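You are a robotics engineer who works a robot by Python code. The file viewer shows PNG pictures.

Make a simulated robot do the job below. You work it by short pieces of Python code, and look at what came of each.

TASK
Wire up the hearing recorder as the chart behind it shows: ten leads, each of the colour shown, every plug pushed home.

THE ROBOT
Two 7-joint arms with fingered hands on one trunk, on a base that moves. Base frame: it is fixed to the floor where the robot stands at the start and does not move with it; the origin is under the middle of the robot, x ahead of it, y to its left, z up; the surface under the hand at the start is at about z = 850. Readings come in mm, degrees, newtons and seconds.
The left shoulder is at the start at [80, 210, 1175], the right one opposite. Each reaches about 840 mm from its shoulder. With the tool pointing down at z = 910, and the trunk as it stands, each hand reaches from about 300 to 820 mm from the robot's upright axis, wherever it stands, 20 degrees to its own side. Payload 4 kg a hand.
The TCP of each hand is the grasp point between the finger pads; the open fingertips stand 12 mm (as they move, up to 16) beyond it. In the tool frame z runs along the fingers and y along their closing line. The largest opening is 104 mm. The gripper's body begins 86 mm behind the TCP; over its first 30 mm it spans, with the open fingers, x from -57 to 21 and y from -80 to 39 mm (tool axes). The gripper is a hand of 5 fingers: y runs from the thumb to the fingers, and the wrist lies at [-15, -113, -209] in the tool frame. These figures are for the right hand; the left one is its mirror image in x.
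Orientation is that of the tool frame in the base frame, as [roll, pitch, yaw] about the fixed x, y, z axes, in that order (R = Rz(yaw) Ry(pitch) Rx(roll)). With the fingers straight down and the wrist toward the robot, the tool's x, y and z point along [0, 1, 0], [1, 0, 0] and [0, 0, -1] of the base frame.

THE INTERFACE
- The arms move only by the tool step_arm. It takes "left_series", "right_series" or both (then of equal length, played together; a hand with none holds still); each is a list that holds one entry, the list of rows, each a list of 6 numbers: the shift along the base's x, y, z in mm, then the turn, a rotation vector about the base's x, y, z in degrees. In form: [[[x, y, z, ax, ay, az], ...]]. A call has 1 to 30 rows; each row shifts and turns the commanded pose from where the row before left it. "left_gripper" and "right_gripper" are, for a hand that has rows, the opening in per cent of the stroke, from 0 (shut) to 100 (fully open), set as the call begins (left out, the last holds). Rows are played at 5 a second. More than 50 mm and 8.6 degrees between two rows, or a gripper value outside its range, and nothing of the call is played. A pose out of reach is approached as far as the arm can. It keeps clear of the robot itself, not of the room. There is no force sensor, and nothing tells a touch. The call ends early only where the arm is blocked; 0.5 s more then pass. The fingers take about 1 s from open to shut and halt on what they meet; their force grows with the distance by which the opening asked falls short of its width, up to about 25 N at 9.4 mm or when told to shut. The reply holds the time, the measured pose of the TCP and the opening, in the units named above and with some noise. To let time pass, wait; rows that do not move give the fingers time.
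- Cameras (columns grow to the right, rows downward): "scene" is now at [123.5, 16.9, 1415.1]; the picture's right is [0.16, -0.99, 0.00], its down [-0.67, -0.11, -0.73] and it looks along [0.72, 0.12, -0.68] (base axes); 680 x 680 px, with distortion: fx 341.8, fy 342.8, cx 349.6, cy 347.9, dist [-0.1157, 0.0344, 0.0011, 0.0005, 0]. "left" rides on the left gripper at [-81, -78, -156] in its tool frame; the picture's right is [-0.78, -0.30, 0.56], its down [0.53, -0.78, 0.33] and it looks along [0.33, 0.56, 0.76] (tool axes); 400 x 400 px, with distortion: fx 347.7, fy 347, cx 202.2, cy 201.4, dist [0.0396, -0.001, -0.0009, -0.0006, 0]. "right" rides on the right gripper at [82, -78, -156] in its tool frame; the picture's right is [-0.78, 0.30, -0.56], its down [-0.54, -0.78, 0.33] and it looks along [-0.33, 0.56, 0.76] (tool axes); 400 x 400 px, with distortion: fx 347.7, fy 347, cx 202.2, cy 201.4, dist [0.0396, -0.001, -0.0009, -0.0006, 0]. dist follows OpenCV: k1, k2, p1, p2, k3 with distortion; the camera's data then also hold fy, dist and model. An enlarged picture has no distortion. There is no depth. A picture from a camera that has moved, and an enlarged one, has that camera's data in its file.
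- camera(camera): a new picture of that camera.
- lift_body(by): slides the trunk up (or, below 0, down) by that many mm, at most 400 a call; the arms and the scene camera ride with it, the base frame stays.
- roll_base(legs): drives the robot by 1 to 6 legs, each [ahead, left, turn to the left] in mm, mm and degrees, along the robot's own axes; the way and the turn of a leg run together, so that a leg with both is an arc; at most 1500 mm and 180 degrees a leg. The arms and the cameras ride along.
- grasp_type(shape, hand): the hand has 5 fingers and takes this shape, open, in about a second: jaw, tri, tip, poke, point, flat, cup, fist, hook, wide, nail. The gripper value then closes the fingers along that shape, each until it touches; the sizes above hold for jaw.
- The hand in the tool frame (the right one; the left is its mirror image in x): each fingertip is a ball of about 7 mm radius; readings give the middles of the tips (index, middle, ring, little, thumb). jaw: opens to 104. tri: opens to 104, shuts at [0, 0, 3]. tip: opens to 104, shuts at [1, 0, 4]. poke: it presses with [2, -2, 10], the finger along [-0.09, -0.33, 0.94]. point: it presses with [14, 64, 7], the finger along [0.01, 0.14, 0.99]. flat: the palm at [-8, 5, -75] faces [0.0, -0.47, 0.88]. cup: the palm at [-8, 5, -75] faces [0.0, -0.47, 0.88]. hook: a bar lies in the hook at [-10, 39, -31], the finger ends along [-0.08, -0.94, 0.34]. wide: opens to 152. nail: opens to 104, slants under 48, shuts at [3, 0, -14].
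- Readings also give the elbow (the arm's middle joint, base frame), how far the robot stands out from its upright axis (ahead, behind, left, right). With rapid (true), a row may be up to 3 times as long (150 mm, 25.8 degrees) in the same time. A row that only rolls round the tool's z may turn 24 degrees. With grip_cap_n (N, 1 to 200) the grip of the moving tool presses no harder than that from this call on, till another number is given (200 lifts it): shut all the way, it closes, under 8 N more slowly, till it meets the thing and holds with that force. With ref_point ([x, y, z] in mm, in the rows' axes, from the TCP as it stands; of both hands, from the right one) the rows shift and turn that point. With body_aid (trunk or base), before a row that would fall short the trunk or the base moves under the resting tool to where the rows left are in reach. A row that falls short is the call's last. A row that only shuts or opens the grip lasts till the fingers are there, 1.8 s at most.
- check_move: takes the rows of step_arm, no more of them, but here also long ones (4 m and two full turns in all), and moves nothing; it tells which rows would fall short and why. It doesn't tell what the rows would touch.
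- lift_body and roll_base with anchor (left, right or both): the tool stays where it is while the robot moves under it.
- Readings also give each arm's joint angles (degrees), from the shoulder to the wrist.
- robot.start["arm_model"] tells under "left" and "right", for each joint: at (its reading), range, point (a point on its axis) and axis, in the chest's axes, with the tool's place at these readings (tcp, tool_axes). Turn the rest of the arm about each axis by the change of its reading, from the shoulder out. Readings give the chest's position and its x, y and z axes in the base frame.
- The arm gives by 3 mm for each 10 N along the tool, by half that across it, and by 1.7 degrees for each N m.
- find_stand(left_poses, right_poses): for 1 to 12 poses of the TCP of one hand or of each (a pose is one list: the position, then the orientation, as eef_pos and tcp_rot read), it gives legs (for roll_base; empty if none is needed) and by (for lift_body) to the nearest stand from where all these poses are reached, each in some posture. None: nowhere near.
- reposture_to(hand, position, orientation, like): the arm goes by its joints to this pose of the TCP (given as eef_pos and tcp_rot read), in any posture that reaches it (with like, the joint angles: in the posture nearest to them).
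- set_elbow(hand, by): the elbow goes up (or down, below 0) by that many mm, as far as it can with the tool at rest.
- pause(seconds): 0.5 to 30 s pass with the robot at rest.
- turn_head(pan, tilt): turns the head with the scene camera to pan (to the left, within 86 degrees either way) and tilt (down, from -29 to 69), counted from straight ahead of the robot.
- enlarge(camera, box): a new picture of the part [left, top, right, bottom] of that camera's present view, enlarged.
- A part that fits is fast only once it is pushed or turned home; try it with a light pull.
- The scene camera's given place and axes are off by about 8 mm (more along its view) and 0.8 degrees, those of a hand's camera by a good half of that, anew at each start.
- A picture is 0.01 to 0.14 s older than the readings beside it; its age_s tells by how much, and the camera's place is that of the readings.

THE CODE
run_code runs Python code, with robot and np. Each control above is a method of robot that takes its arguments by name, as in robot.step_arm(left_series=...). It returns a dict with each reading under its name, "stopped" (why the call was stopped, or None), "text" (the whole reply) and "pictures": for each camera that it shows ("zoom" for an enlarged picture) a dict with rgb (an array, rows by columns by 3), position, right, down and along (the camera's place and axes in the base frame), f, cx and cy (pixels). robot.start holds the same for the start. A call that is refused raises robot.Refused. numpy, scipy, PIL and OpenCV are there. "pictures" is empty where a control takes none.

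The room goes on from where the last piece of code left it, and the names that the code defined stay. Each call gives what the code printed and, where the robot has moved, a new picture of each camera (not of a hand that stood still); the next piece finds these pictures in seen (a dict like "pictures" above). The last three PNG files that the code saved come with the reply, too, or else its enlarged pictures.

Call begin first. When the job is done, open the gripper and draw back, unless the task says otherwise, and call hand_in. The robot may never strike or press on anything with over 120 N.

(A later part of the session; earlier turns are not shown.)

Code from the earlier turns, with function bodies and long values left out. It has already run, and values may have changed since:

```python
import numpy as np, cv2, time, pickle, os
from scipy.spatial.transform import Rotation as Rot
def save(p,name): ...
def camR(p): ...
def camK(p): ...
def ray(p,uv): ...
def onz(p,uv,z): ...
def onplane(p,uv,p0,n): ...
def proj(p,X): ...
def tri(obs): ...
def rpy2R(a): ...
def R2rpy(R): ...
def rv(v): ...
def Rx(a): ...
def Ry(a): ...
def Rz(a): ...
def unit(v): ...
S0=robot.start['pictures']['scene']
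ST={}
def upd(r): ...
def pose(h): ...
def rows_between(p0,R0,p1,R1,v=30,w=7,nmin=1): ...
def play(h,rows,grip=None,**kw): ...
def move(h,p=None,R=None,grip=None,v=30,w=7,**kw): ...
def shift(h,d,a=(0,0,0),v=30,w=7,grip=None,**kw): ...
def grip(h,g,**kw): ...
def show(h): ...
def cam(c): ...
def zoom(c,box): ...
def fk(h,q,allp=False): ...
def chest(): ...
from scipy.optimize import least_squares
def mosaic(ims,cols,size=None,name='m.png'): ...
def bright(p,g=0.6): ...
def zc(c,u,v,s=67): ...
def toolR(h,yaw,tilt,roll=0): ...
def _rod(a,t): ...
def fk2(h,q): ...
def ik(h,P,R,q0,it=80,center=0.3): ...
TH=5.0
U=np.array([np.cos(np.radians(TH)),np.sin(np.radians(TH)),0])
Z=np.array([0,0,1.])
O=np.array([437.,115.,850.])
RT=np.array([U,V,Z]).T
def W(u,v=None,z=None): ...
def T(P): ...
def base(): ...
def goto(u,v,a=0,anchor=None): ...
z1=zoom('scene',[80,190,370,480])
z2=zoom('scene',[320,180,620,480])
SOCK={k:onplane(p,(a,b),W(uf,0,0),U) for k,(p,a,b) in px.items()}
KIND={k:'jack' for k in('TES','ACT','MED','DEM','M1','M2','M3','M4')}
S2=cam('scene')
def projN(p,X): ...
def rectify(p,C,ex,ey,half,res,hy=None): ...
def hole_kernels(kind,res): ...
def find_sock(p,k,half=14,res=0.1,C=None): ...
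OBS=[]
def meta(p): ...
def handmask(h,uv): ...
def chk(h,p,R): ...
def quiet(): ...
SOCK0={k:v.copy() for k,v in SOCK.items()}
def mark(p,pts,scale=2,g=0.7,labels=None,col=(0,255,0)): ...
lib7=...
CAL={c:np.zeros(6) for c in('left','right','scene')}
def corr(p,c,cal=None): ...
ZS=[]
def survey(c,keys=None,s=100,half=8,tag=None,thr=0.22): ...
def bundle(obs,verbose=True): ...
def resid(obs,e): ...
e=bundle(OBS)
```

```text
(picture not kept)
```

```python
def bundle2(obs,sp=0.8,sr=0.12,fitf=False):
    ks=list(SOCK); cs=['left','right','scene']; up=np.array([k in('CAM','DU','D5') for k in ks])
    Rs=np.array([camR(o['p']) for o in obs]); Ps=np.array([o['p']['position'] for o in obs])
    Ds=np.array([camR(o['p']).T@ray(o['p'],o['uv'])[1] for o in obs]); ki=np.array([ks.index(o['k']) for o in obs]); ci=np.array([cs.index(o['c']) for o in obs])
    vk=[(o['c'],)+tuple(np.round(o['p']['position'],-1)) for o in obs]; vs=sorted(set(vk),key=vk.index); vi=np.array([vs.index(v) for v in vk]); nv=len(vs)
    def parts(x):
        cal=x[:18].reshape(3,6); u0,a,z0,dz,du=x[18:23]; fs=x[23:26]; v=x[26:46]; pv=x[46:].reshape(nv,6)
        X=O+np.c_[u0+np.tan(np.radians(a))*-v+du*up,v,z0+dz*up]@RT.T
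        tot=cal[ci]+pv[vi]
        dR=Rot.from_rotvec(tot[:,3:],degrees=True).as_matrix()
        c=np.einsum('nij,ni->nj',Rs,X[ki]-Ps)-tot[:,:3]; c=np.einsum('nij,ni->nj',dR,c)
        e=(c[:,:2]/c[:,2:]*(1+fs[ci,None]/100)-Ds[:,:2]/Ds[:,2:])*c[:,2:]
        return cal,X,e,c,pv,fs
    def f(x):
        cal,X,e,c,pv,fs=parts(x)
        return np.r_[(e/(0.03+c[:,2:]*0.00015)).ravel(),(cal[:2,:3]/3).ravel(),(cal[:2,3:]/0.4).ravel(),cal[2,:3]/6,cal[2,3:]/0.6,(pv[:,:3]/sp).ravel(),(pv[:,3:]/sr).ravel(),fs/(1 if fitf else 1e-3)]
    x0=np.r_[np.concatenate([CAL[c] for c in cs]),440,1,38,61,0,0,0,0,[T(SOCK[k])[1] for k in ks],np.zeros(nv*6)]
    s=least_squares(f,x0,loss='soft_l1',f_scale=2); cal,X,e,c,pv,fs=parts(s.x)
    print('cost',s.cost,'u0,a,z0,dz,du',s.x[18:23],'fs',fs)
    for i,cn in enumerate(cs): print(cn,cal[i],'rms',np.sqrt((e[ci==i]**2).sum(1).mean()).round(3))
    return s,cal,X,pv,vs
s,cal,X,pv,vs=bundle2(OBS,fitf=True)
s,cal,X,pv,vs=bundle2(OBS)
for v,x in zip(vs,pv): print(v[0],T(v[1:]).round(),x)
print(s.x[26:46])
```

```text
cost 22.74018882741223 u0,a,z0,dz,du [444.88   0.8   34.43  61.89  -0.18] fs [ 0.31 -0.09  0.16]
left [-3.79 -4.15  2.48  0.29  0.14 -0.38] rms 0.037
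right [-5.85  1.7  -0.28 -0.02 -0.08  0.68] rms 0.027
scene [ -2.47 -13.     1.53   0.19  -0.44  -0.59] rms 0.062
cost 23.32772674894811 u0,a,z0,dz,du [444.9    0.8   34.29  61.9   -0.17] fs [ 0. -0.  0.]
left [-3.97 -4.21  3.45  0.27  0.16 -0.38] rms 0.037
right [-5.82  1.69 -0.43 -0.02 -0.08  0.68] rms 0.027
scene [ -1.98 -13.2    2.58   0.17  -0.47  -0.6 ] rms 0.063
scene [-188.    1.  550.] [-0.03 -0.16  0.04  0.01 -0.02 -0.02]
right [ 268. -179.  300.] [-0.65 -0.6   0.18 -0.02 -0.05  0.12]
left [117. 266. 470.] [-0.22 -0.24  0.13  0.04 -0.04  0.01]
right [310. -52. 280.] [ 0.08  0.15 -0.01 -0.01  0.01 -0.01]
right [207. -73. 350.] [-0.03  0.2  -0.09 -0.03 -0.01 -0.02]
right [170. -40. 270.] [-0.34  0.19 -0.36  0.03 -0.06 -0.03]
right [ 129. -167.  390.] [ 0.2   0.42 -0.07 -0.01  0.07  0.04]
right [ 178. -292.  300.] [-0.49 -0.19  0.13  0.04  0.01  0.04]
right [ 285. -221.  280.] [ 1.03 -0.07  0.18  0.01  0.02 -0.09]
left [134. 234. 380.] [ 0.57 -0.21  0.42 -0.01  0.09 -0.05]
left [217. 267. 320.] [-0.36  0.32 -0.69 -0.05 -0.02 -0.03]
left [269. 172. 290.] [-0.06 -0.22  0.12  0.05  0.    0.02]
left [201.  78. 330.] [ 0.12  0.   -0.12  0.05 -0.05  0.1 ]
left [145.  12. 310.] [ 0.29 -0.2  -0.14  0.06  0.09  0.01]
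left [ 75. 129. 370.] [-0.59  0.32  0.48 -0.11 -0.05 -0.1 ]
[ 460.72  392.67  324.66  256.73  155.83  175.86  135.93   96.04   56.15   16.22  -23.67  -63.58 -103.46 -186.24 -228.1  -269.97 -206.22 -250.04 -365.68
 -409.56]
at 73 s; pictures: none, as the robot has not moved
```

```python
for i,c in enumerate(['left','right','scene']): CAL[c]=cal[i].copy()
for k,x in zip(list(SOCK),X): SOCK[k]=x.copy()
O=W(444.9,0,0); TH=5.8
U=np.array([np.cos(np.radians(TH)),np.sin(np.radians(TH)),0]); V=np.array([-U[1],U[0],0]); RT=np.array([U,V,Z]).T
print(O, base())
def ccam(c): return corr(cam(c),c)
def czoom(c,X,s=67,p=None):
    p=p or ccam(c); N=p['rgb'].shape[0]; uv=np.clip(proj(p,X),s/2,N-s/2); return corr(zc(c,uv[0],uv[1],s),c)
def grid(im,x0,y0,res,step=10,flipx=True):
    im=im.copy(); h,w=im.shape[:2]
    for i in range(0,w):
        x=x0-i*res if flipx else x0+i*res
        if abs(x/step-round(x/step))*step<res/2: cv2.line(im,(i,0),(i,8),(0,255,0)); cv2.putText(im,'%d'%round(x),(i-10,20),0,0.35,(0,255,0))
    for j in range(0,h):
        y=y0-j*res
        if abs(y/step-round(y/step))*step<res/2: cv2.line(im,(0,j),(8,j),(0,255,0)); cv2.putText(im,'%d'%round(y),(10,j+4),0,0.35,(0,255,0))
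    return im
zl=czoom('left',W(0,190,50),170); zr=czoom('right',W(0,-380,70),190)
a=grid(bright(rectify(zl,W(0,190,80),-V,-Z,100,1/3)),290,180,1/3,20); b=grid(bright(rectify(zr,W(0,-380,80),-V,-Z,100,1/3)),-280,180,1/3,20)
mosaic([a,b],2,name='a.png')
S0c=corr(S0,'scene'); z1c=corr(z1,'scene'); pl=ccam('left')
print('mic head', [ (T(x),r) for x,r in [tri([(z1c,(358,41)),(pl,(17,73))]),tri([(z1c,(376,66)),(pl,(47,81))]),tri([(z1c,(487,153)),(pl,(163,72))])]])
print('edge',T(onz(corr(S2,'scene'),(71,470),853)),T(onz(corr(S2,'scene'),(600,477),853)))
```

```text
[880.21 153.78 850.  ] [-750.07   13.59   -0.3 ]
mic head [(array([ 16.31, 258.3 , 253.72]), [0.49, 0.49]), (array([ 26.4 , 251.54, 225.18]), [1.56, 1.56]), (array([-12.7 , 156.26, 158.53]), [2.46, 2.46])]
edge [-429.01  499.87    3.  ] [-431.12 -414.14    3.  ]
at 73 s; pictures: a.png
```

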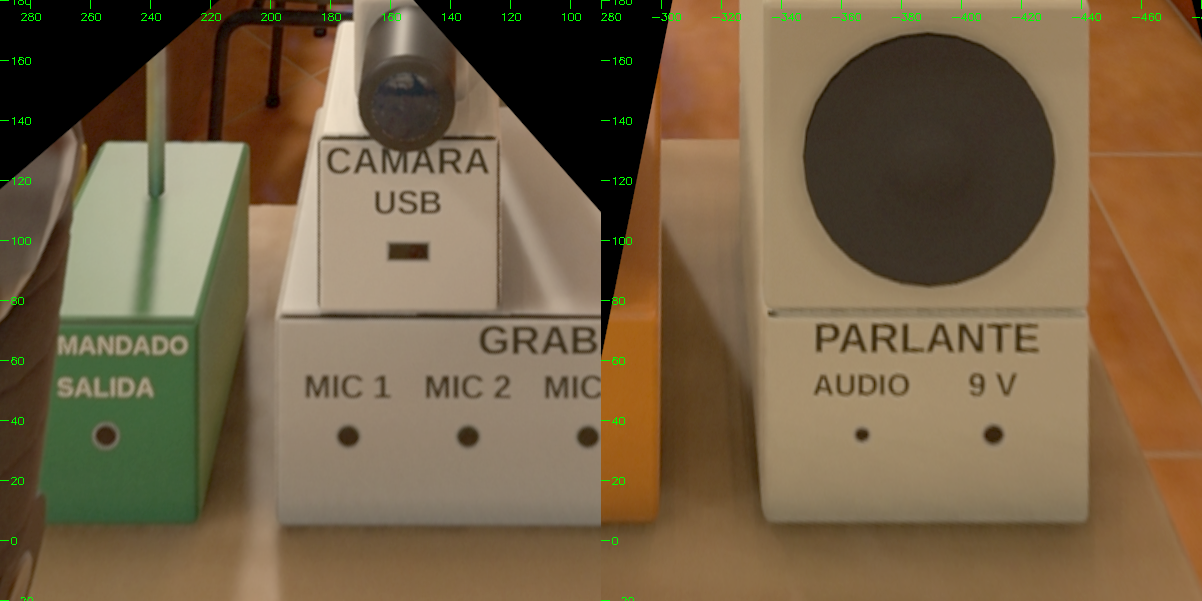

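```python
O[2]=854.3
def persist():
    pickle.dump(dict(CAL=CAL,SOCK=SOCK,O=O,TH=TH,KIND=KIND),open('state.pkl','wb'))
persist()
z2c=corr(z2,'scene')
PL={}
def setpl(n,kind,p,a,b,h):
    A=onz(p,a,O[2]+h);B=onz(p,b,O[2]+h); d=B-A; PL[n]=dict(kind=kind,P=A,yaw=np.degrees(np.arctan2(d[1],d[0]))); print(n,T(A),round(PL[n]['yaw']-TH))
setpl('y1','jack',z2c,(331,335),(365,327),8); setpl('y2','jack',z2c,(357,367),(392,358),8)
setpl('g1','jack',z2c,(157,304),(191,295),8); setpl('g2','jack',z2c,(178,331),(213,323),8)
setpl('b1','jack',z2c,(146,549),(95,550),8); setpl('b2','jack',z2c,(150,601),(97,603),8)
setpl('r1','jack',z1c,(431,545),(429,598),8); setpl('r2','jack',z1c,(481,543),(478,596),8)
setpl('p1','mini',z1c,(198,536),(164,552),7); setpl('p2','mini',z1c,(205,581),(169,600),7)
setpl('kl1','dc',z1c,(223,411),(202,408),7); setpl('kl2','dc',z1c,(184,438),(162,436),7)
setpl('km1','dc',z2c,(401,458),(424,459),7); setpl('km2','dc',z2c,(401,506),(425,501),7)
setpl('kr1','dc',z2c,(446,350),(441,334),7); setpl('kr2','dc',z2c,(490,350),(484,335),7)
setpl('wl1','usb',z1c,(309,308),(300,295),6); setpl('wl2','usb',z1c,(266,330),(257,317),6)
setpl('wm1','usb',z1c,(605,411),(584,406),6); setpl('wm2','usb',z1c,(591,447),(567,445),6)
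def axes(yaw): return Rz(yaw)[:,0],Rz(yaw)[:,1]
move('right',W(-200,-280,120),toolR('right',TH+30,25)); upd(robot.pause(seconds=1.2)); show('right')
out=[]
for c,n in [('right','y1'),('right','kr1'),('left','r2'),('left','wm1')]:
    p=ccam(c); print(n,proj(p,PL[n]['P']))
    z=czoom(c,PL[n]['P'],80,p); a,b=axes(PL[n]['yaw']); print(unit(z['position']-PL[n]['P'])@np.array([a,b,Z]).T)
    out.append(grid(bright(rectify(z,PL[n]['P'],a,-b,45,1/8,22)),-45,22,1/8,5,False))
mosaic(out,2,name='a.png')
```

```text
y1 [ -87.   -267.86    8.  ] -73
y2 [-132.18 -283.89    8.  ] -72
g1 [-41.13 -86.45   8.  ] -69
g2 [ -82.51 -105.72    8.  ] -72
b1 [-337.49  -54.66    8.  ] 92
b2 [-382.84  -54.85    8.  ] 93
r1 [-340.49  179.52    8.  ] -171
r2 [-338.38  139.24    8.  ] -175
p1 [-333.54  372.1     7.  ] 123
p2 [-372.28  351.48    7.  ] 126
kl1 [-205.6   398.68    7.  ] 81
kl2 [-236.37  422.7     7.  ] 84
km1 [-243.11 -296.36    7.  ] -93
km2 [-293.83 -281.37    7.  ] -77
kr1 [-106.75 -383.63    7.  ] -6
kr2 [-106.34 -429.68    7.  ] -5
wl1 [-69.   358.79   6.  ] 38
wl2 [-101.06  393.49    6.  ] 40
wm1 [-201.79   43.15    6.  ] 74
wm2 [-242.35   54.35    6.  ] 85
right [ 709.5 -146.3  975.5] [179.6 -25.2  36.1] w 9.2 q [-48.1  88.2  92.6 107.8 -61.3 -51.3  -1.5] elb [396.9, 142.9, 1168.4]
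y1 [ 93.31 226.52]
[-0.32 -0.36  0.88]
kr1 [201.83 180.22]
[-0.39  0.46  0.8 ]
r2 [435.84 337.45]
[ 0.06 -0.    1.  ]
wm1 [401.64 158.8 ]
[0.12 0.43 0.89]
at 76 s; pictures: scene, right, a.png
```

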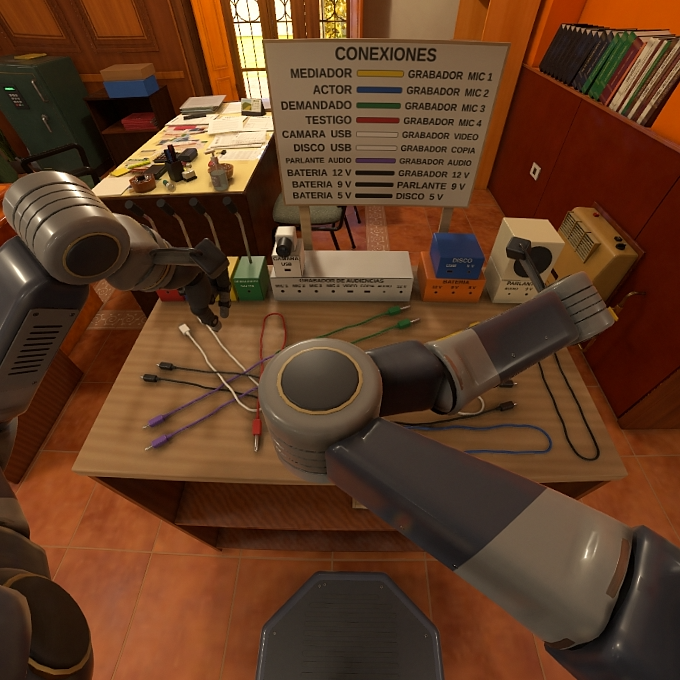

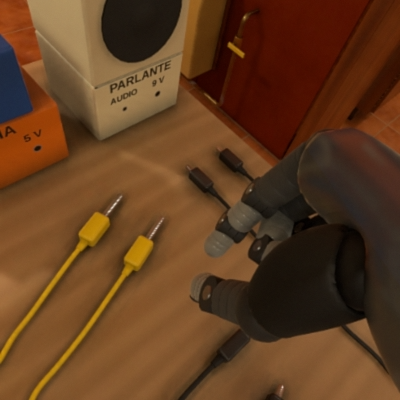

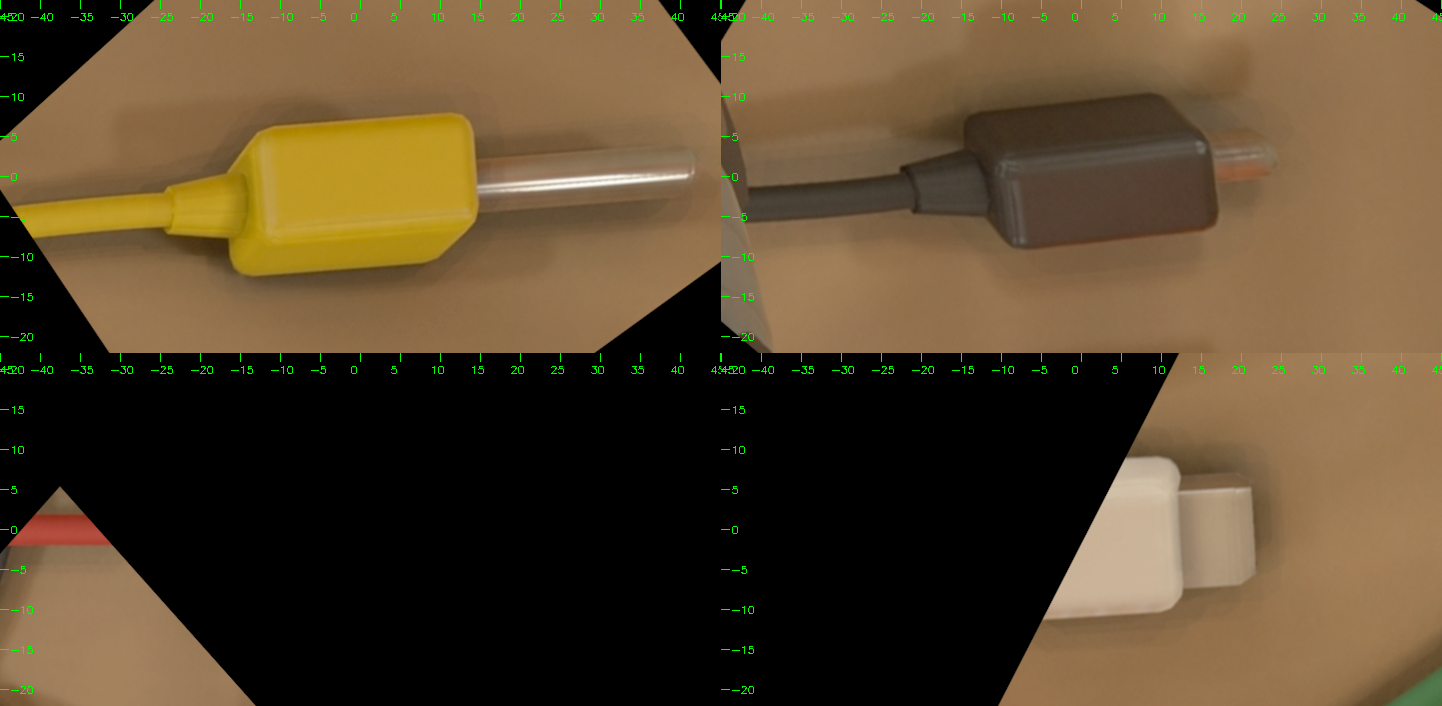

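```python
lib8 = r'''
from scipy.ndimage import gaussian_filter1d
DIM=dict(jack=dict(L=27,W=15,H=15,r=2.2,Lp=30,a=3.175,b=3.175,c=0.8),
         dc=dict(L=27,W=13,H=13,r=2.2,Lp=9.5,a=2.75,b=2.75,c=0.8),
         mini=dict(L=30,W=13,H=13,r=2.2,Lp=15,a=1.75,b=1.75,c=0.6),
         usb=dict(L=27,W=17,H=10,r=2.2,Lp=11,a=6,b=2.25,c=0.7))
def _fib(n):
    i=np.arange(n)+.5; ph=np.arccos(1-2*i/n); th=np.pi*(1+5**.5)*i
    return np.r_[np.c_[np.cos(th)*np.sin(ph),np.sin(th)*np.sin(ph),np.cos(ph)]]
_S=_fib(400); _A=np.linspace(0,2*np.pi,32,endpoint=False)
def plug_parts(kind,d=None):
    d=d or DIM[kind]; h=np.array([d['L'],d['W'],d['H']])/2-d['r']
    body=np.sign(_S)*h+_S*d['r']+[-d['L']/2,0,0]
    if kind=='usb': ring=lambda x,s: np.array([[x,i*(d['a']-s),j*(d['b']-s)] for i in(-1,1) for j in(-1,1)])
    else: ring=lambda x,s: np.c_[np.full(32,x),np.cos(_A)*(d['a']-s),np.sin(_A)*(d['a']-s)]
    pin=np.r_[ring(0,0),ring(d['Lp']-d['c']*1.5,0),ring(d['Lp'],d['c'])]
    rel=np.r_[np.c_[np.full(32,-d['L']),np.cos(_A)*4.2,np.sin(_A)*4.2],np.c_[np.full(32,-d['L']-10),np.cos(_A)*3,np.sin(_A)*3]]
    return [body,pin,rel]
def seg_dist(o,X,A,B):
    """distance of segments o->X (n) to segment A-B, by sampling A-B"""
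    best=np.full(len(X),1e9); d=X-o; L=np.linalg.norm(d,axis=1); d=d/L[:,None]
    for t in np.linspace(0,1,max(2,int(np.linalg.norm(B-A)/3)+1)):
        c=A+t*(B-A)-o; s=np.clip(d@c,0,L); best=np.minimum(best,np.linalg.norm(c-d*s[:,None],axis=1))
    return best
def outline(p,kind,P,R,step=0.7,occ=()):
    parts=plug_parts(kind); uvs=[projN(p,P+m@R.T) for m in parts]
    hulls=[cv2.convexHull(u.astype(np.float32),returnPoints=False)[:,0] for u in uvs]
    sc=p['f']/((P-p['position'])@np.array(p['along'])); out=[]
    for k in (0,1):
        hi=hulls[k]; u=uvs[k][hi]; u2=np.roll(u,-1,0); L=np.linalg.norm(u2-u,axis=1); cum=np.r_[0,np.cumsum(L)]
        s=np.arange(0,cum[-1],step*sc*(1 if k==0 else 0.6)); j=np.searchsorted(cum,s,side='right')-1; t=(s-cum[j])/np.maximum(L[j],1e-9)
        i0=hi[j]; i1=np.roll(hi,-1)[j]; q=u[j]+t[:,None]*(u2-u)[j]; e=(u2-u)[j]/np.maximum(L[j],1e-9)[:,None]; n=np.c_[e[:,1],-e[:,0]]
        n*=np.sign(((q-u.mean(0))*n).sum(1))[:,None]
        ok=np.ones(len(q),bool)
        for m in range(3):
            if m!=k:
                poly=uvs[m][hulls[m]].astype(np.float32); ok&=np.array([cv2.pointPolygonTest(poly,(float(a),float(b)),True)<-0.5*sc for a,b in q])
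        M=parts[k][i0]+t[:,None]*(parts[k][i1]-parts[k][i0]); X=P+M@R.T
        for A,B,rad in occ: ok&=seg_dist(np.array(p['position']),X,A,B)>rad
        N=p['rgb'].shape[0]; ok&=(q.min(1)>3)&(q.max(1)<N-4)
        out.append(np.c_[np.full(len(q),k),i0,i1,t,q,n][ok])
    return np.vstack(out),sc
def model_pts(parts,S):
    M=np.zeros((len(S),3))
    for k in (0,1):
        m=S[:,0]==k; a=parts[k][S[m,1].astype(int)]; b=parts[k][S[m,2].astype(int)]; M[m]=a+S[m,3:4]*(b-a)
    return M
def feat(p):
    if '_f' not in p:
        x=np.sqrt(cv2.GaussianBlur(p['rgb'].astype(np.float32),(0,0),0.8)+4); p['_f']=x
    return p['_f']
def edge_search(p,S,sc,rng):
    F=feat(p); n=int(max(4,rng*sc)); s=np.arange(-n-3,n+4)
    q=S[:,4:6]; nn=S[:,6:8]; tt=np.c_[-nn[:,1],nn[:,0]]; pr=0
    for o in (-0.25*sc,0,0.25*sc):
        uv=(q[:,None]+s[None,:,None]*nn[:,None]+o*tt[:,None]).astype(np.float32)
        pr=pr+cv2.remap(F,uv[...,0],uv[...,1],cv2.INTER_LINEAR,borderMode=cv2.BORDER_REPLICATE)/3
    g=gaussian_filter1d(pr,1.2,axis=1,order=1); lum=g.mean(2,keepdims=True); g=np.sqrt((lum[...,0]**2)*3+4*((g-lum)**2).sum(2))
    pk=(g>=np.roll(g,1,1))&(g>=np.roll(g,-1,1)); pk[:,:3]=False; pk[:,-3:]=False
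    w=np.where(pk,g**0.7*np.exp(-0.5*(s/(0.7*n))**2),0); j=np.clip(w.argmax(1),1,len(s)-2); r=np.arange(len(S))
    a,b,c=g[r,j-1],g[r,j],g[r,j+1]; off=s[j]+np.clip(0.5*(a-c)/(a-2*b+c-1e-9),-1,1)
    return off,np.clip((b-0.04)/0.2,0,1)*(w.max(1)>0)
def fit_plug(views,kind,P,R,sig=(5,5,5,5,5,5),rngs=(3,2.5,2,1.5,1.2,1,0.8,0.6),occ=(),dims=(),prior=None):
    """sig: prior sd of shift (mm, plug axes) and turn (deg, plug axes) about the body middle"""
    P=np.array(P,float); d=DIM[kind]; cm=np.array([-d['L']/2,0,0]); P0,R0=prior or (P,R); C0=P0+R0@cm; sig=np.array(sig,float)
    x=np.r_[R0.T@(P+R@cm-C0),Rot.from_matrix(R0.T@R).as_rotvec(degrees=True),[d[k] for k in dims]]
    def un(x):
        Rn=R0@rv(x[3:6]); return C0+R0@x[:3]-Rn@cm,Rn
    for rng in rngs:
        P,R=un(x); data=[]
        for p in views:
            S,sc=outline(p,kind,P,R,occ=occ)
            if len(S)<3: continue
            off,w=edge_search(p,S,sc,rng); data.append((p,S,sc,S[:,4:6]+off[:,None]*S[:,6:8],w,model_pts(plug_parts(kind),S)))
        def res(x):
            Pn,Rn=un(x); parts=plug_parts(kind,{**d,**dict(zip(dims,x[6:]))}) if dims else None
            return [((projN(p,Pn+(model_pts(parts,S) if dims else M)@Rn.T)-q)*S[:,6:8]).sum(1)/sc for p,S,sc,q,w,M in data]
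        ww=np.concatenate([a[4] for a in data])
        for it in range(5):
            r0=np.concatenate(res(x)); J=np.array([(np.concatenate(res(x+1e-3*e))-r0)/1e-3 for e in np.eye(len(x))]).T
            w=ww/(1+(r0/(0.22*rng+0.05))**2)**2/0.5**2
            Pr=np.diag(np.r_[1/sig**2,np.full(len(dims),1e-3)]); xx=np.r_[x[:6],np.zeros(len(dims))]
            H=J.T@(w[:,None]*J)+Pr; x=x-np.linalg.solve(H,J.T@(w*r0)+Pr@xx)
        for k,v in zip(dims,x[6:]): d[k]=float(v)
    rs=res(x); P,R=un(x)
    q=[float(((abs(r)<0.25)*a[4]).sum()/len(r)) for r,a in zip(rs,data)]
    return dict(P=P,R=R,q=np.round(q,2),n=[len(r) for r in rs],score=float(sum(a*len(r) for a,r in zip(q,rs))),x=x,kind=kind)
def overlay(p,kind,P,R,scale=1.5,g=0.6,occ=(),pts=(),col=(0,255,255)):
    im=cv2.resize(bright(p,g),None,fx=scale,fy=scale,interpolation=cv2.INTER_CUBIC)
    S,sc=outline(p,kind,P,R,step=0.9,occ=occ)
    for q in S[:,4:6]: cv2.circle(im,tuple(int(round(((a+.5)*scale-.5)*16)) for a in q),12,col,-1,cv2.LINE_AA,4)
    for X in pts: cv2.drawMarker(im,tuple(int(round((a+.5)*scale-.5)) for a in projN(p,X)),(0,255,0),cv2.MARKER_CROSS,9,1)
    return im
def ypr(R):
    a=Rot.from_matrix(RT.T@R).as_euler('ZYX',degrees=True); return np.array([a[0],-a[1],a[2]])
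def fit_table(views,n,spread=3,**kw):
    pl=PL[n]; kind=pl['kind']; d=DIM[kind]; best=None
    for da,db,dy in [(0,0,0),(0,spread,0),(0,-spread,0),(spread,0,0),(-spread,0,0),(0,0,8),(0,0,-8)]:
        R=Rz(pl['yaw']+dy); C=pl['P'].copy(); C[2]=O[2]+d['H']/2; P=C+R@[d['L']/2+da,db,0]
        f=fit_plug(views,kind,P,R,sig=(8,8,0.3 if len(views)==1 else 2,1,1,15),**kw)
        if best is None or f['score']>best['score']: best=f
    best['C']=best['P']-best['R'][:,0]*d['L']/2
    pl['P']=best['C']; pl['yaw']=ypr(best['R'])[0]+TH
    return best
'''
open('lib8.py','w').write(lib8); exec(lib8)
t=time.time()
VW={}
pr=ccam('right')
for n in ('y1','kr1'): VW[n]=[czoom('right',PL[n]['P'],80,pr)]
move('right',W(-140,-420,100),toolR('right',TH+70,15)); upd(robot.pause(seconds=1.2)); show('right')
pr=ccam('right'); print([proj(pr,PL[n]['P']) for n in ('y1','kr1')])
VW['kr1'].append(czoom('right',PL['kr1']['P'],80,pr))
ps=ccam('scene')
VW['y1'].append(czoom('scene',PL['y1']['P'],50,ps))
out=[]
for n in ('y1','kr1'):
    f=fit_table(VW[n],n); f=fit_plug(VW[n],f['kind'],f['P'],f['R'],sig=(3,3,3,2,2,5),dims=('L','W','H','Lp'),rngs=(2,1.5,1.2,1,.8,.6))
    print(n,T(f['P']),ypr(f['R']),f['q'],DIM[f['kind']]); out+=[cv2.resize(overlay(p,f['kind'],f['P'],f['R']),(600,600)) for p in VW[n]]
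mosaic(out,2,name='a.png'); print(time.time()-t)
```

```text
right [ 782.4 -277.5  953.1] [-179.5  -15.3   75.3] w 9.2 q [ -4.2  86.9  88.6  71.4 -49.7 -75.7 -46.5] elb [527.0, -41.1, 1152.2]
[array([-39.88, 216.67]), array([127.6 , 254.83])]
y1 [ -83.28 -280.47    4.93] [-67.98  -0.73   0.33] [0.89 0.06] {'L': 27.21314221420609, 'W': 14.714564447632538, 'H': 14.007981796107504, 'r': 2.2, 'Lp': 29.41343574426116, 'a': 3.175, 'b': 3.175, 'c': 0.8}
kr1 [ -89.45 -386.78    0.8 ] [ 0.5   0.66 -0.92] [0.91 0.73] {'L': 26.954862013759783, 'W': 11.7376934791702, 'H': 13.659106151267347, 'r': 2.2, 'Lp': 9.41874764501618, 'a': 2.75, 'b': 2.75, 'c': 0.8}
14.834208011627197
at 79 s; pictures: scene, right, a.png
```

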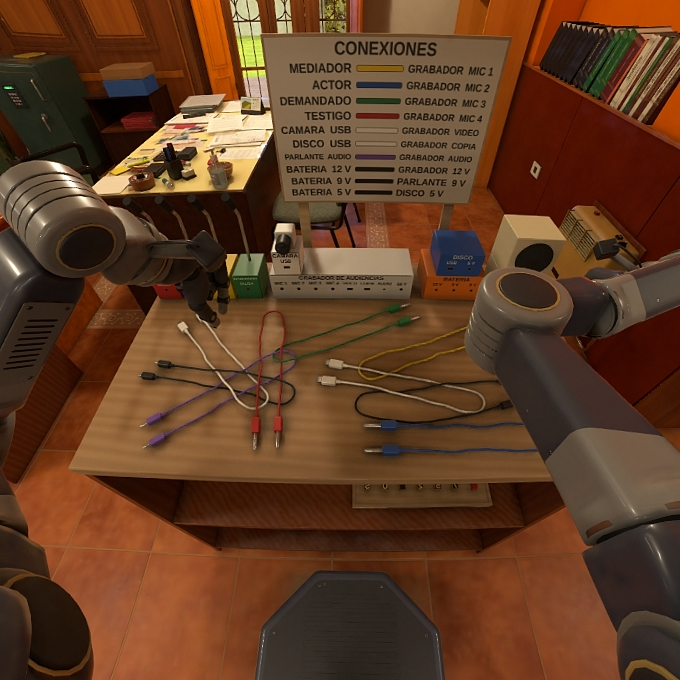

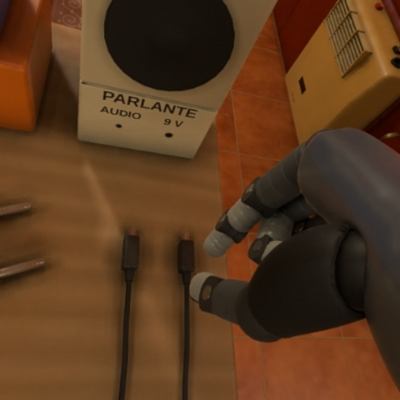

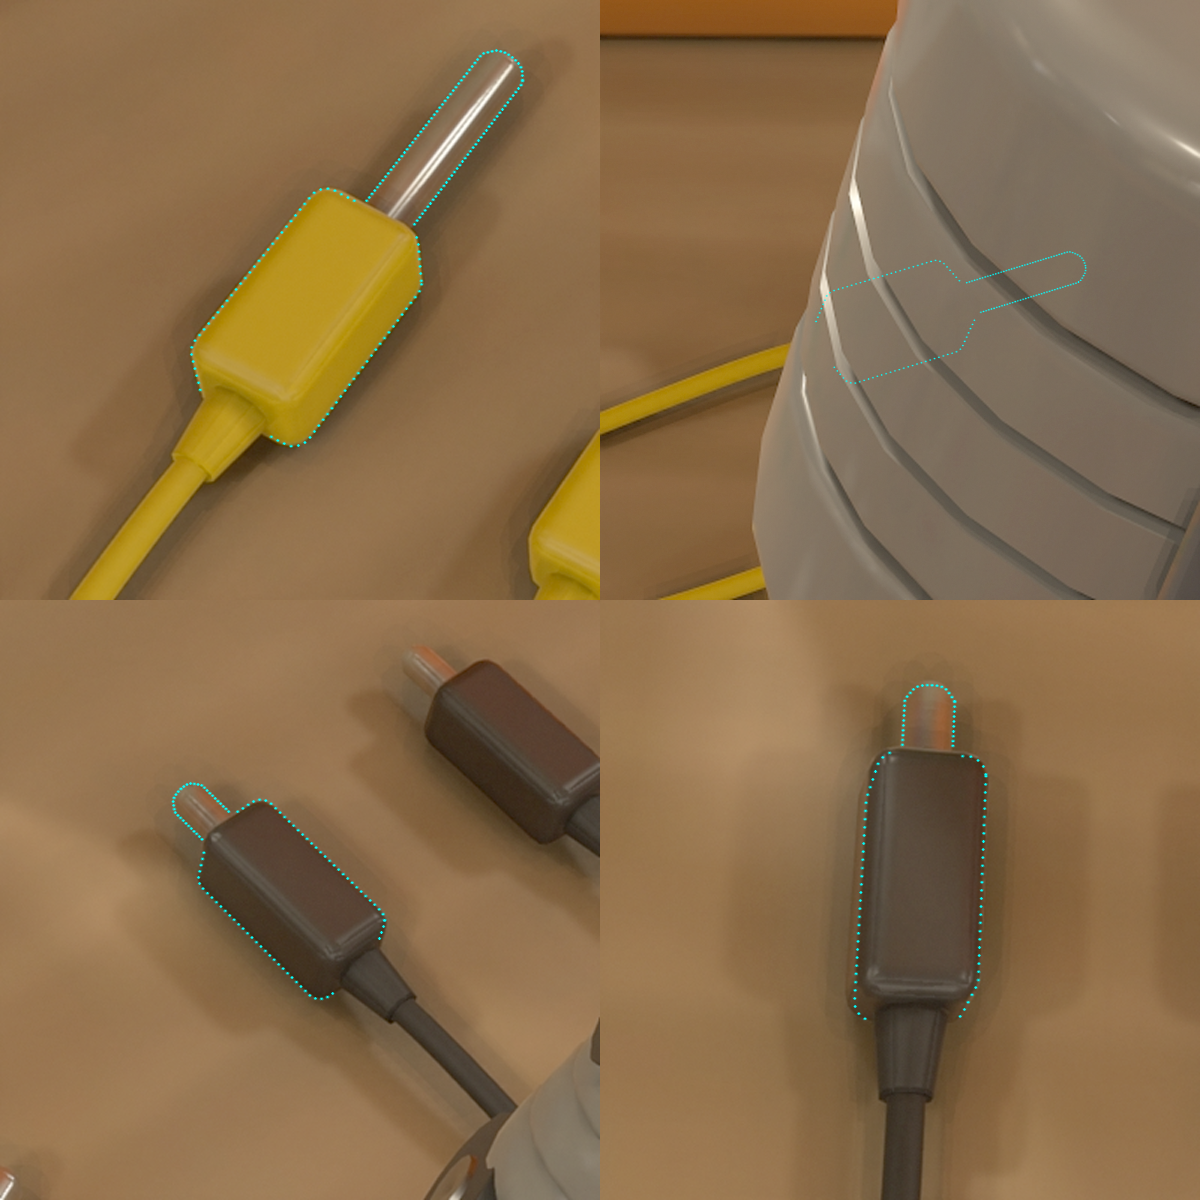

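```python
survey('right',half=10); survey('left',half=10); survey('scene',keys=['DEM','M1','VID','G12','B12','DU'],s=70,half=10)
print(ST['chest position'],ST['chest axes'],ST['robot x, y, heading'],ST['trunk travel left (down, up)'])
c,Rc=chest()
for h in('left','right'):
    P,Rt=fk(h,ST[h+'_joint angles']); print(c+Rc@P-pose(h)[0], Rot.from_matrix(Rc@Rt@pose(h)[1].T).as_rotvec(degrees=True))
quiet()
```

```text
right PA [-1.   0.6] P9 [-1.   0.5]
left DEM [-1.9  0.4] M1 [-1.9  0.2] M2 [-1.9  0.1] CAM [-1.9  0.1] M3 [-1.9  0. ] M4 [-2. -0.] VID [-2.1 -0.2] COP [-2.2 -0.3]
scene DEM [-0.3 -0.3] M1 [-0.3 -0.3] VID [-0.5 -0.5] G12 [-0.5 -0.5] B12 [-0.6 -0.5] DU [-0.7 -0.6]
[139.1, 88.3, 1167.9] [[0.9954, 0.0954, -0.003], [-0.0954, 0.9954, -0.0002], [0.003, 0.0004, 1.0]] [132.6, 91.5, 5.5] [-544.0, 296.0]
[-3.07 -3.14  1.51] [ 0.18 -0.18 -0.15]
[-3.62 -1.22  2.17] [ 0.16 -0.16 -0.07]
at 79 s; pictures: q.png
```

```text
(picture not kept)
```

```python
DIM['dc'].update(L=27,W=13,H=13,Lp=9.5); DIM['jack'].update(L=27,W=14.4,H=14.4,Lp=29.5)
def tips(h,n=4):
    a=[]
    for i in range(n):
        upd(robot.pause(seconds=0.5)); a.append(ST[h+'_fingertips'])
    return np.mean(a,0)
for g in (45,35,28,22,16,10,5):
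    grip('right',g); t=tips('right',3); print(g,ST['right_gripper_width'],t[0],t[4],'gap',round(np.linalg.norm(t[0]-t[4])-14,1),'mid',(t[0]+t[4])/2, t[1:4].round().tolist())
grip('right',28)
def camtool(h):
    p=ccam(h); P,R=pose(h); return R.T@(p['position']-P), R.T@camR(p)
CT={h:camtool(h) for h in('left','right')}; print(CT)
```

```text
45 45.5 [-0.5 30.8  4.6] [ -0.3 -32.4   2.7] gap 49.2 mid [-0.4  -0.8   3.65] [[-10.0, -3.0, -47.0], [-25.0, -7.0, -55.0], [-36.0, -8.0, -62.0]]
35 35.7 [-0.6 25.5  3.8] [  0.2 -26.4   2.5] gap 37.9 mid [-0.2  -0.45  3.15] [[-9.0, -4.0, -47.0], [-26.0, -7.0, -55.0], [-37.0, -8.0, -62.0]]
28 28.6 [ 0.2 21.4  4.2] [ -0.1 -23.3   2.4] gap 30.7 mid [ 0.05 -0.95  3.3 ] [[-8.0, -4.0, -46.0], [-26.0, -7.0, -55.0], [-37.0, -8.0, -62.0]]
22 22.9 [ 0.4 17.1  3.8] [ -0.07 -19.27   2.9 ] gap 22.4 mid [ 0.17 -1.08  3.35] [[-10.0, -3.0, -48.0], [-25.0, -7.0, -56.0], [-36.0, -8.0, -62.0]]
16 15.8 [ 0.1 15.8  4.3] [  0.5 -16.1   2.6] gap 17.9 mid [ 0.3  -0.15  3.45] [[-8.0, -3.0, -47.0], [-25.0, -8.0, -55.0], [-38.0, -8.0, -62.0]]
10 10.0 [ 1.3 12.1  3. ] [  0.1 -12.3   2.4] gap 10.4 mid [ 0.7 -0.1  2.7] [[-8.0, -3.0, -47.0], [-25.0, -7.0, -56.0], [-36.0, -9.0, -62.0]]
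5 4.4 [1.53 9.27 4.3 ] [  0.   -10.7    2.43] gap 6.1 mid [ 0.77 -0.72  3.37] [[-8.0, -3.0, -47.0], [-25.0, -8.0, -56.0], [-36.0, -8.0, -63.0]]
{'left': (array([ -80.82,  -71.51, -156.36]), array([[-0.78,  0.54,  0.33],
       [-0.3 , -0.77,  0.56],
       [ 0.55,  0.34,  0.76]])), 'right': (array([  86.76,  -81.55, -154.69]), array([[-0.78, -0.52, -0.33],
       [ 0.29, -0.78,  0.55],
       [-0.55,  0.34,  0.76]]))}
at 97 s; pictures: scene, right
```

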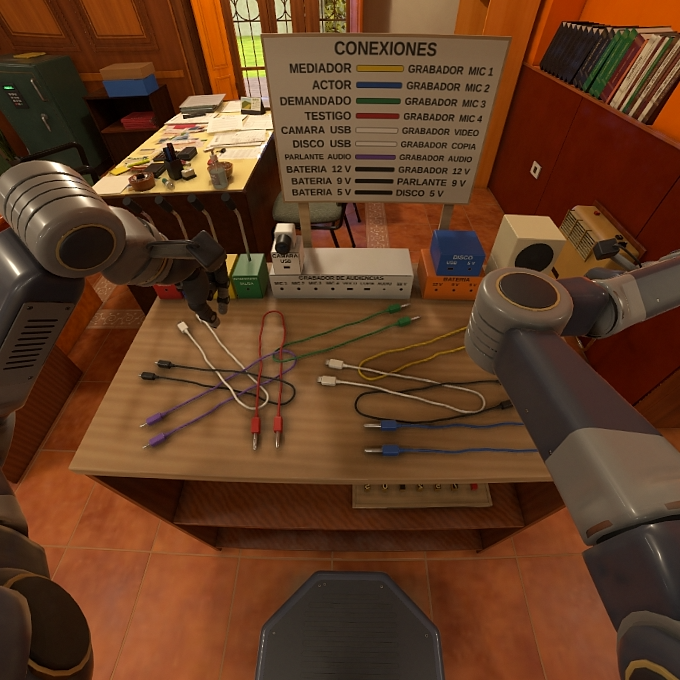

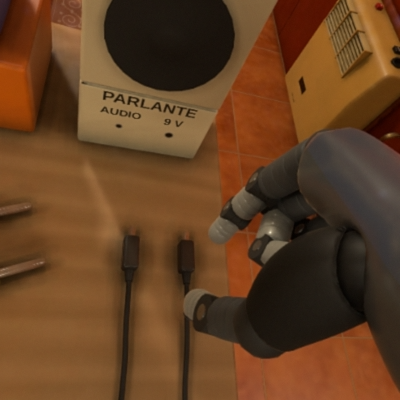

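```python
lib9 = r'''
SG=dict(right=1,left=-1); OTHER=dict(right='left',left='right')
def hand_pts(h,P,R):
    s=SG[h]; L=[(0,0,3,14),(0,25,-30,12),(5,35,-65,14),(0,-35,-35,12),(5,-50,-80,22),(-40,25,-45,12),(-45,15,-80,16),(-15,-10,-90,40),(-15,-50,-130,42),(-15,-113,-209,55),(86,-78,-160,32),(45,-85,-170,20)]
    L=np.array(L,float); L[:,0]*=s; return P+L[:,:3]@R.T,L[:,3]
def obs_pose(h,X,dist=520,A=18,E=25,roll=0,px=(55,-55)):
    """h = observing hand; it stands on its own side of X"""
    s=-SG[h]; A,E=np.radians(A),np.radians(E)
    d=-np.sin(A)*np.cos(E)*U+s*np.cos(A)*np.cos(E)*V+np.sin(E)*Z
    C=X+dist*d; al=-d; rt=unit(np.cross(al,Z)); dn=np.cross(al,rt); Rc=np.array([rt,dn,al]).T@Rz(s*roll)
    t=unit([s*px[0],px[1],347.]); a=np.cross(t,[0,0,1.]); Rc=Rc@Rot.from_rotvec(unit(a)*np.arcsin(np.linalg.norm(a))).as_matrix()
    R=Rc@CT[h][1].T; return C-R@CT[h][0],R
def ikw(h,P,R,q0=None,cR=None,**kw):
    c,Rc=cR or chest(); q,err,mg,pts=ik(h,Rc.T@(P-c),Rc.T@R,q0 if q0 is not None else ST[h+'_joint angles'],**kw)
    return q,err,mg,c+pts@Rc.T
def stand(u,v,a=0,z=1172): 
    c=W(u,v,0); c[2]=z; return c,Rz(TH+a)
'''
open('lib9.py','w').write(lib9); exec(lib9)
cR=stand(-735,-410+260); X=SOCK['P9']
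q,err,mg,pts=ikw('right',X-30*U,toolR('right',TH,35),[-45,70,75,80,-80,-60,80],cR); print(q,err,mg,T(pts[3]),T(pts[5]))
for E in (20,30):
  for roll in (-90,-60,-30,0,30,60,90):
    P,R=obs_pose('left',X,520,18,E,roll); q,err,mg,pts=ikw('left',P,R,[30,60,-55,100,10,-100,100],cR)
    hp,r=hand_pts('left',P,R); t=T(hp)
    print(E,roll,'tcp',T(P).round(),'minz',(t[:,2]-r).min().round(),'maxu',(t[:,0]+r).max().round(),'q',q.round(),round(err,1),round(mg),'elb',T(pts[3]).round(),'wr',T(pts[5]).round())
```

```text
[-30.12  58.15  54.72  54.36 -79.42 -59.57  98.64] 5.086534794628979e-13 52.36400051277087 [-450.72 -222.38  150.37] [-162.39 -296.14  192.77]
20 -90 tcp [-169. -114.  124.] minz 52.0 maxu -113.0 q [ 29.  36. -36.  72.  91. -68.  53.] 0.0 47 elb [-520.  149.   67.] wr [-232.  114.  148.]
20 -60 tcp [-151.  -97.   95.] minz 42.0 maxu -82.0 q [ 24.  44. -31.  55.  96. -74.  14.] 0.0 41 elb [-484.  147.   90.] wr [-186.  136.  130.]
20 -30 tcp [-120.  -82.   80.] minz 56.0 maxu -46.0 q [ 17.  55. -24.  35.  95. -80. -23.] 0.0 33 elb [-436.  136.  131.] wr [-136.  149.  139.]
20 0 tcp [-83. -71.  83.] minz 67.0 maxu -5.0 q [ 11.  69. -17.  14.  89. -84. -59.] 0.0 12 elb [-391.  118.  193.] wr [-93. 150. 172.]
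20 30 tcp [-51. -68. 104.] minz 87.0 maxu 10.0 q [  7.  81. -74.   2. -36.  85.  89.] 42.3 0 elb [-368.  114.  264.] wr [-70. 121. 224.]
20 60 tcp [-32. -75. 136.] minz 120.0 maxu -1.0 q [ 13.  83. -74.  15. -41.  77.  70.] 0.0 13 elb [-373.  145.  276.] wr [-74. 120. 268.]
20 90 tcp [-32. -88. 172.] minz 156.0 maxu -16.0 q [ 21.  83. -73.  36. -49.  67.  54.] 0.0 34 elb [-388.  184.  277.] wr [-102.   96.  306.]
30 -90 tcp [-162. -135.  180.] minz 121.0 maxu -108.0 q [ 30.  49. -44.  78.  86. -68.  73.] 0.0 47 elb [-476.  180.  112.] wr [-223.   87.  245.]
30 -60 tcp [-146. -113.  153.] minz 109.0 maxu -76.0 q [ 27.  54. -41.  63.  93. -72.  32.] 0.0 43 elb [-455.  176.  131.] wr [-178.  111.  229.]
30 -30 tcp [-115.  -95.  139.] minz 119.0 maxu -42.0 q [ 20.  63. -36.  44.  94. -78.  -6.] 0.0 37 elb [-417.  158.  168.] wr [-127.  123.  237.]
30 0 tcp [-79. -85. 142.] minz 126.0 maxu 1.0 q [ 12.  75. -30.  22.  90. -83. -43.] 0.0 20 elb [-380.  125.  224.] wr [-83. 119. 267.]
30 30 tcp [-46. -85. 162.] minz 145.0 maxu 20.0 q [  4.  90. -23.   2.  82. -84. -80.] 42.4 0 elb [-359.   85.  301.] wr [-60.  92. 330.]
30 60 tcp [-25. -97. 192.] minz 175.0 maxu 10.0 q [   1.   94.  -13.    2.   68.  -84. -103.] 28.4 0 elb [-358.   70.  319.] wr [-61.  70. 369.]
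30 90 tcp [ -23. -116.  225.] minz 208.0 maxu -7.0 q [ 10.  93. -71.  24. -58.  75.  63.] 0.0 22 elb [-366.  130.  330.] wr [-85.  43. 391.]
at 97 s; pictures: none, as the robot has not moved
```

```python
lib10 = r'''
TILT=35
def gp(h): return np.array([0.3*SG[h],-0.5,3.3])
def occs(h):
    P,R=pose(h); t=np.array(ST[h+'_fingertips'])
    return [(P+R@t[0],P+R@(t[0]+[0,14,-24]),8.6),(P+R@t[4],P+R@(t[4]+[0,-10,-24]),9.2),(P+R@(t[4]+[0,-10,-24]),P+R@[5*SG[h],-45,-70],12)]
def settle(s=1.2): return upd(robot.pause(seconds=s))
def goto(u,v,a=0,anchor=None):
    x,y,hd=ST['robot x, y, heading']; P=W(u,v,0); d=P[:2]-[x,y]
    kw={} if anchor is None else dict(anchor=anchor)
    da=a+TH-hd; legs=[]
    if abs(da)>1.5: legs.append([0,0,float(da)]); hd+=da
    c,s=np.cos(np.radians(hd)),np.sin(np.radians(hd))
    legs.append([float(c*d[0]+s*d[1]),float(-s*d[0]+c*d[1]),0])
    r=upd(robot.roll_base(legs=legs,**kw)); print('base',base()); return r
def st(h):
    P,R=pose(h); print(h,'tcp',T(P).round(1),'w',ST[h+'_gripper_width'],'q',np.round(ST[h+'_joint angles']),'elb',T(ST[h+'_elbow']).round())
def go(h,P,R=None,**kw):
    r=move(h,P,R,**kw); e=np.linalg.norm(pose(h)[0]-P)
    if e>6: print('!! off by',round(e,1),r['text'].split('\n')[0][:300])
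    return r
def pregrasp(h,n,up=30,tilt=None,back=0.5):
    pl=PL[n]; R=toolR(h,pl['yaw'],TILT if tilt is None else tilt); G=pl['P']-Rz(pl['yaw'])[:,0]*back; G[2]=O[2]+7.8+up
    return G-R@gp(h),R
'''
open('lib10.py','w').write(lib10); exec(lib10)
shift('right',[0,0,40])
goto(-740,-150)
P,R=pregrasp('right','kr2',60); print(chk('right',P,R)); go('right',P,R); st('right')
P,R=obs_pose('left',PL['kr2']['P']+[0,0,30],540,15,26,-80); print(chk('left',P,R)); go('left',P,R); st('left')
settle()
```

```text
base [-735.09 -154.58   -0.6 ]
every row is in reach
right tcp [-110.8 -428.7   70.6] w 27.5 q [ -50.   74.   89.   80. -102.  -46.   88.] elb [-488. -136.  238.]
every row is in reach
left tcp [-256.1 -113.3  165.1] w 9.1 q [ 41.  33. -43.  95.  85. -78.  60.] elb [-550.  164.   57.]
at 107 s; pictures: scene, right, left
```

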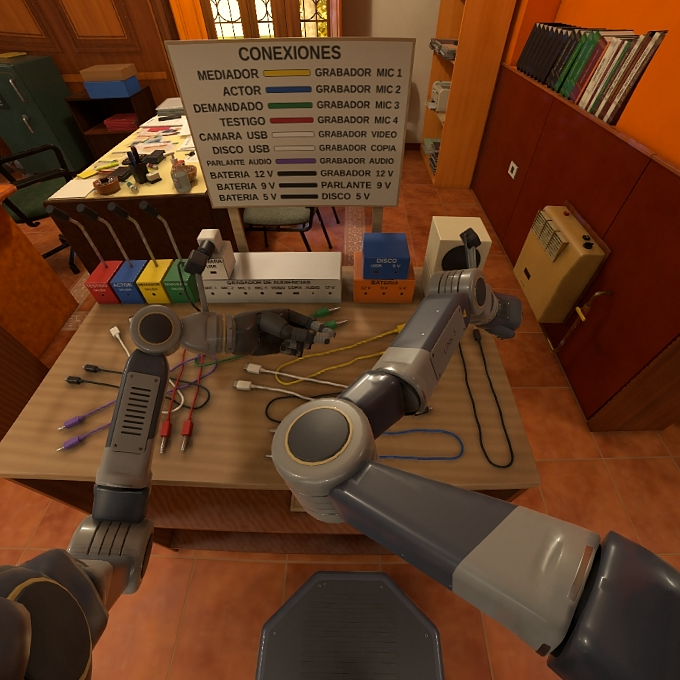

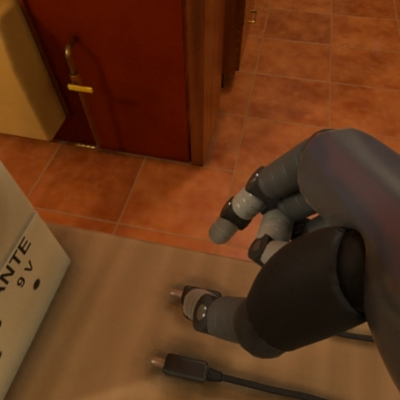

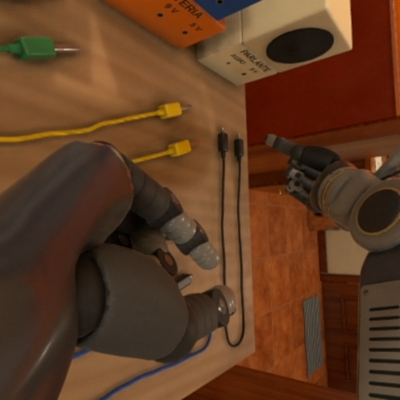

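```python
survey('right',half=14); survey('left',half=14); survey('scene',keys=['DEM','VID','G12','B12','DU'],s=70,half=14)
P,R=pose('right'); t=np.array(ST['right_fingertips']); TP=P+t@R.T; print(T(TP))
zl=czoom('left',TP[2],110); zr=czoom('right',P,160)
def circ(p,pts,r,scale=1.5):
    im=cv2.resize(bright(p),None,fx=scale,fy=scale,interpolation=cv2.INTER_CUBIC)
    for X in pts:
        uv=(projN(p,X)+.5)*scale-.5; rr=r*p['f']/((X-p['position'])@p['along'])*scale
        cv2.circle(im,tuple(int(round(a)) for a in uv),int(round(rr)),(0,255,0),1,cv2.LINE_AA)
    return im
mosaic([circ(zl,TP,7),circ(zr,TP,7)],2,name='a.png')
```

```text
right P9 [0.8 0.2]
left B9 [2.9 0.9] B5 [3.2 0.8] PA [4.2 0.8] P9 [4.6 0.7]
scene DEM [-0.5 -0. ] VID [-0.7 -0. ] G12 [-0.8 -0.1] B12 [-0.8 -0.2] DU [-1.  -0.2]
[[-111.07 -450.1    68.17]
 [-144.86 -422.98  105.43]
 [-161.7  -416.44  103.83]
 [-175.58 -415.34  102.26]
 [-107.9  -404.91   69.88]]
at 107 s; pictures: a.png
```

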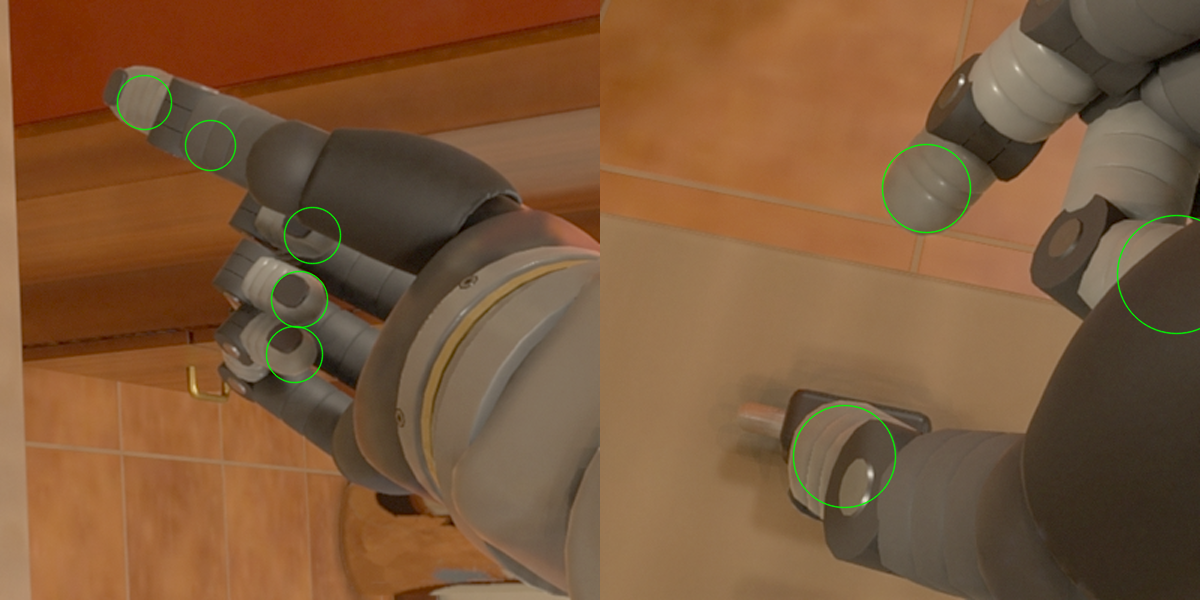

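```python
lib11 = r'''
def graspose(h,n,tilt=None,back=0.5,zc=8.0):
    pl=PL[n]; R=toolR(h,pl['yaw'],TILT if tilt is None else tilt,-2*SG[h]); G=pl['P']-Rz(pl['yaw'])[:,0]*back; G[2]=O[2]+zc
    return G-R@gp(h),R
def viewpose(h,n,tilt=None,d=(-32,14,36)):
    P,R=graspose(h,n,tilt); return P+Rz(PL[n]['yaw'])@[d[0],d[1]*SG[h],d[2]],R
def lookplug(h,n,s=125,**kw):
    z=czoom(h,PL[n]['P']+Rz(PL[n]['yaw'])[:,0]*DIM[PL[n]['kind']]['Lp']*0.35,s); old=PL[n]['P'].copy(),PL[n]['yaw']
    f=fit_table([z],n,occ=occs(h),**kw); print(n,'C',T(f['C']).round(1),'ypr',ypr(f['R']).round(1),'q',f['q'],f['n'],'moved',(f['C']-old[0]).round(1))
    return f,z,overlay(z,f['kind'],f['P'],f['R'],occ=occs(h))
'''
open('lib11.py','w').write(lib11); exec(lib11)
# check sign of roll: tips should be level
P,R=graspose('right','kr2'); print(T(P+R@[0.2,14,4.0]),T(P+R@[0,-14,2.5]))
P,R=viewpose('right','kr2'); go('right',P,R); settle(); st('right')
f,z,im=lookplug('right','kr2')
f2=fit_plug([z],'dc',f['P'],f['R'],sig=(3,3,.1,1,1,5),dims=('L','W','H','Lp'),rngs=(1.5,1.2,1,.8,.6),occ=occs('right')); print(DIM['dc'],f2['q'])
mosaic([im,overlay(z,'dc',f2['P'],f2['R'])],2,name='a.png')
```

```text
[-107.71 -444.13    7.88] [-106.44 -416.12    8.01]
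right tcp [-139.5 -412.8   44.5] w 27.5 q [ -56.   70.   91.   84. -103.  -45.   92.] elb [-516. -122.  216.]
kr2 C [-104.  -429.9    6.5] ypr [ 1.3 -0.1 -0.1] q [0.57] [143] moved [ 2.3  0.  -0.5]
{'L': 26.60977056804064, 'W': 12.080023110663642, 'H': 12.362274843871353, 'r': 2.2, 'Lp': 9.113716481086598, 'a': 2.75, 'b': 2.75, 'c': 0.8} [0.95]
at 109 s; pictures: scene, right, a.png
```

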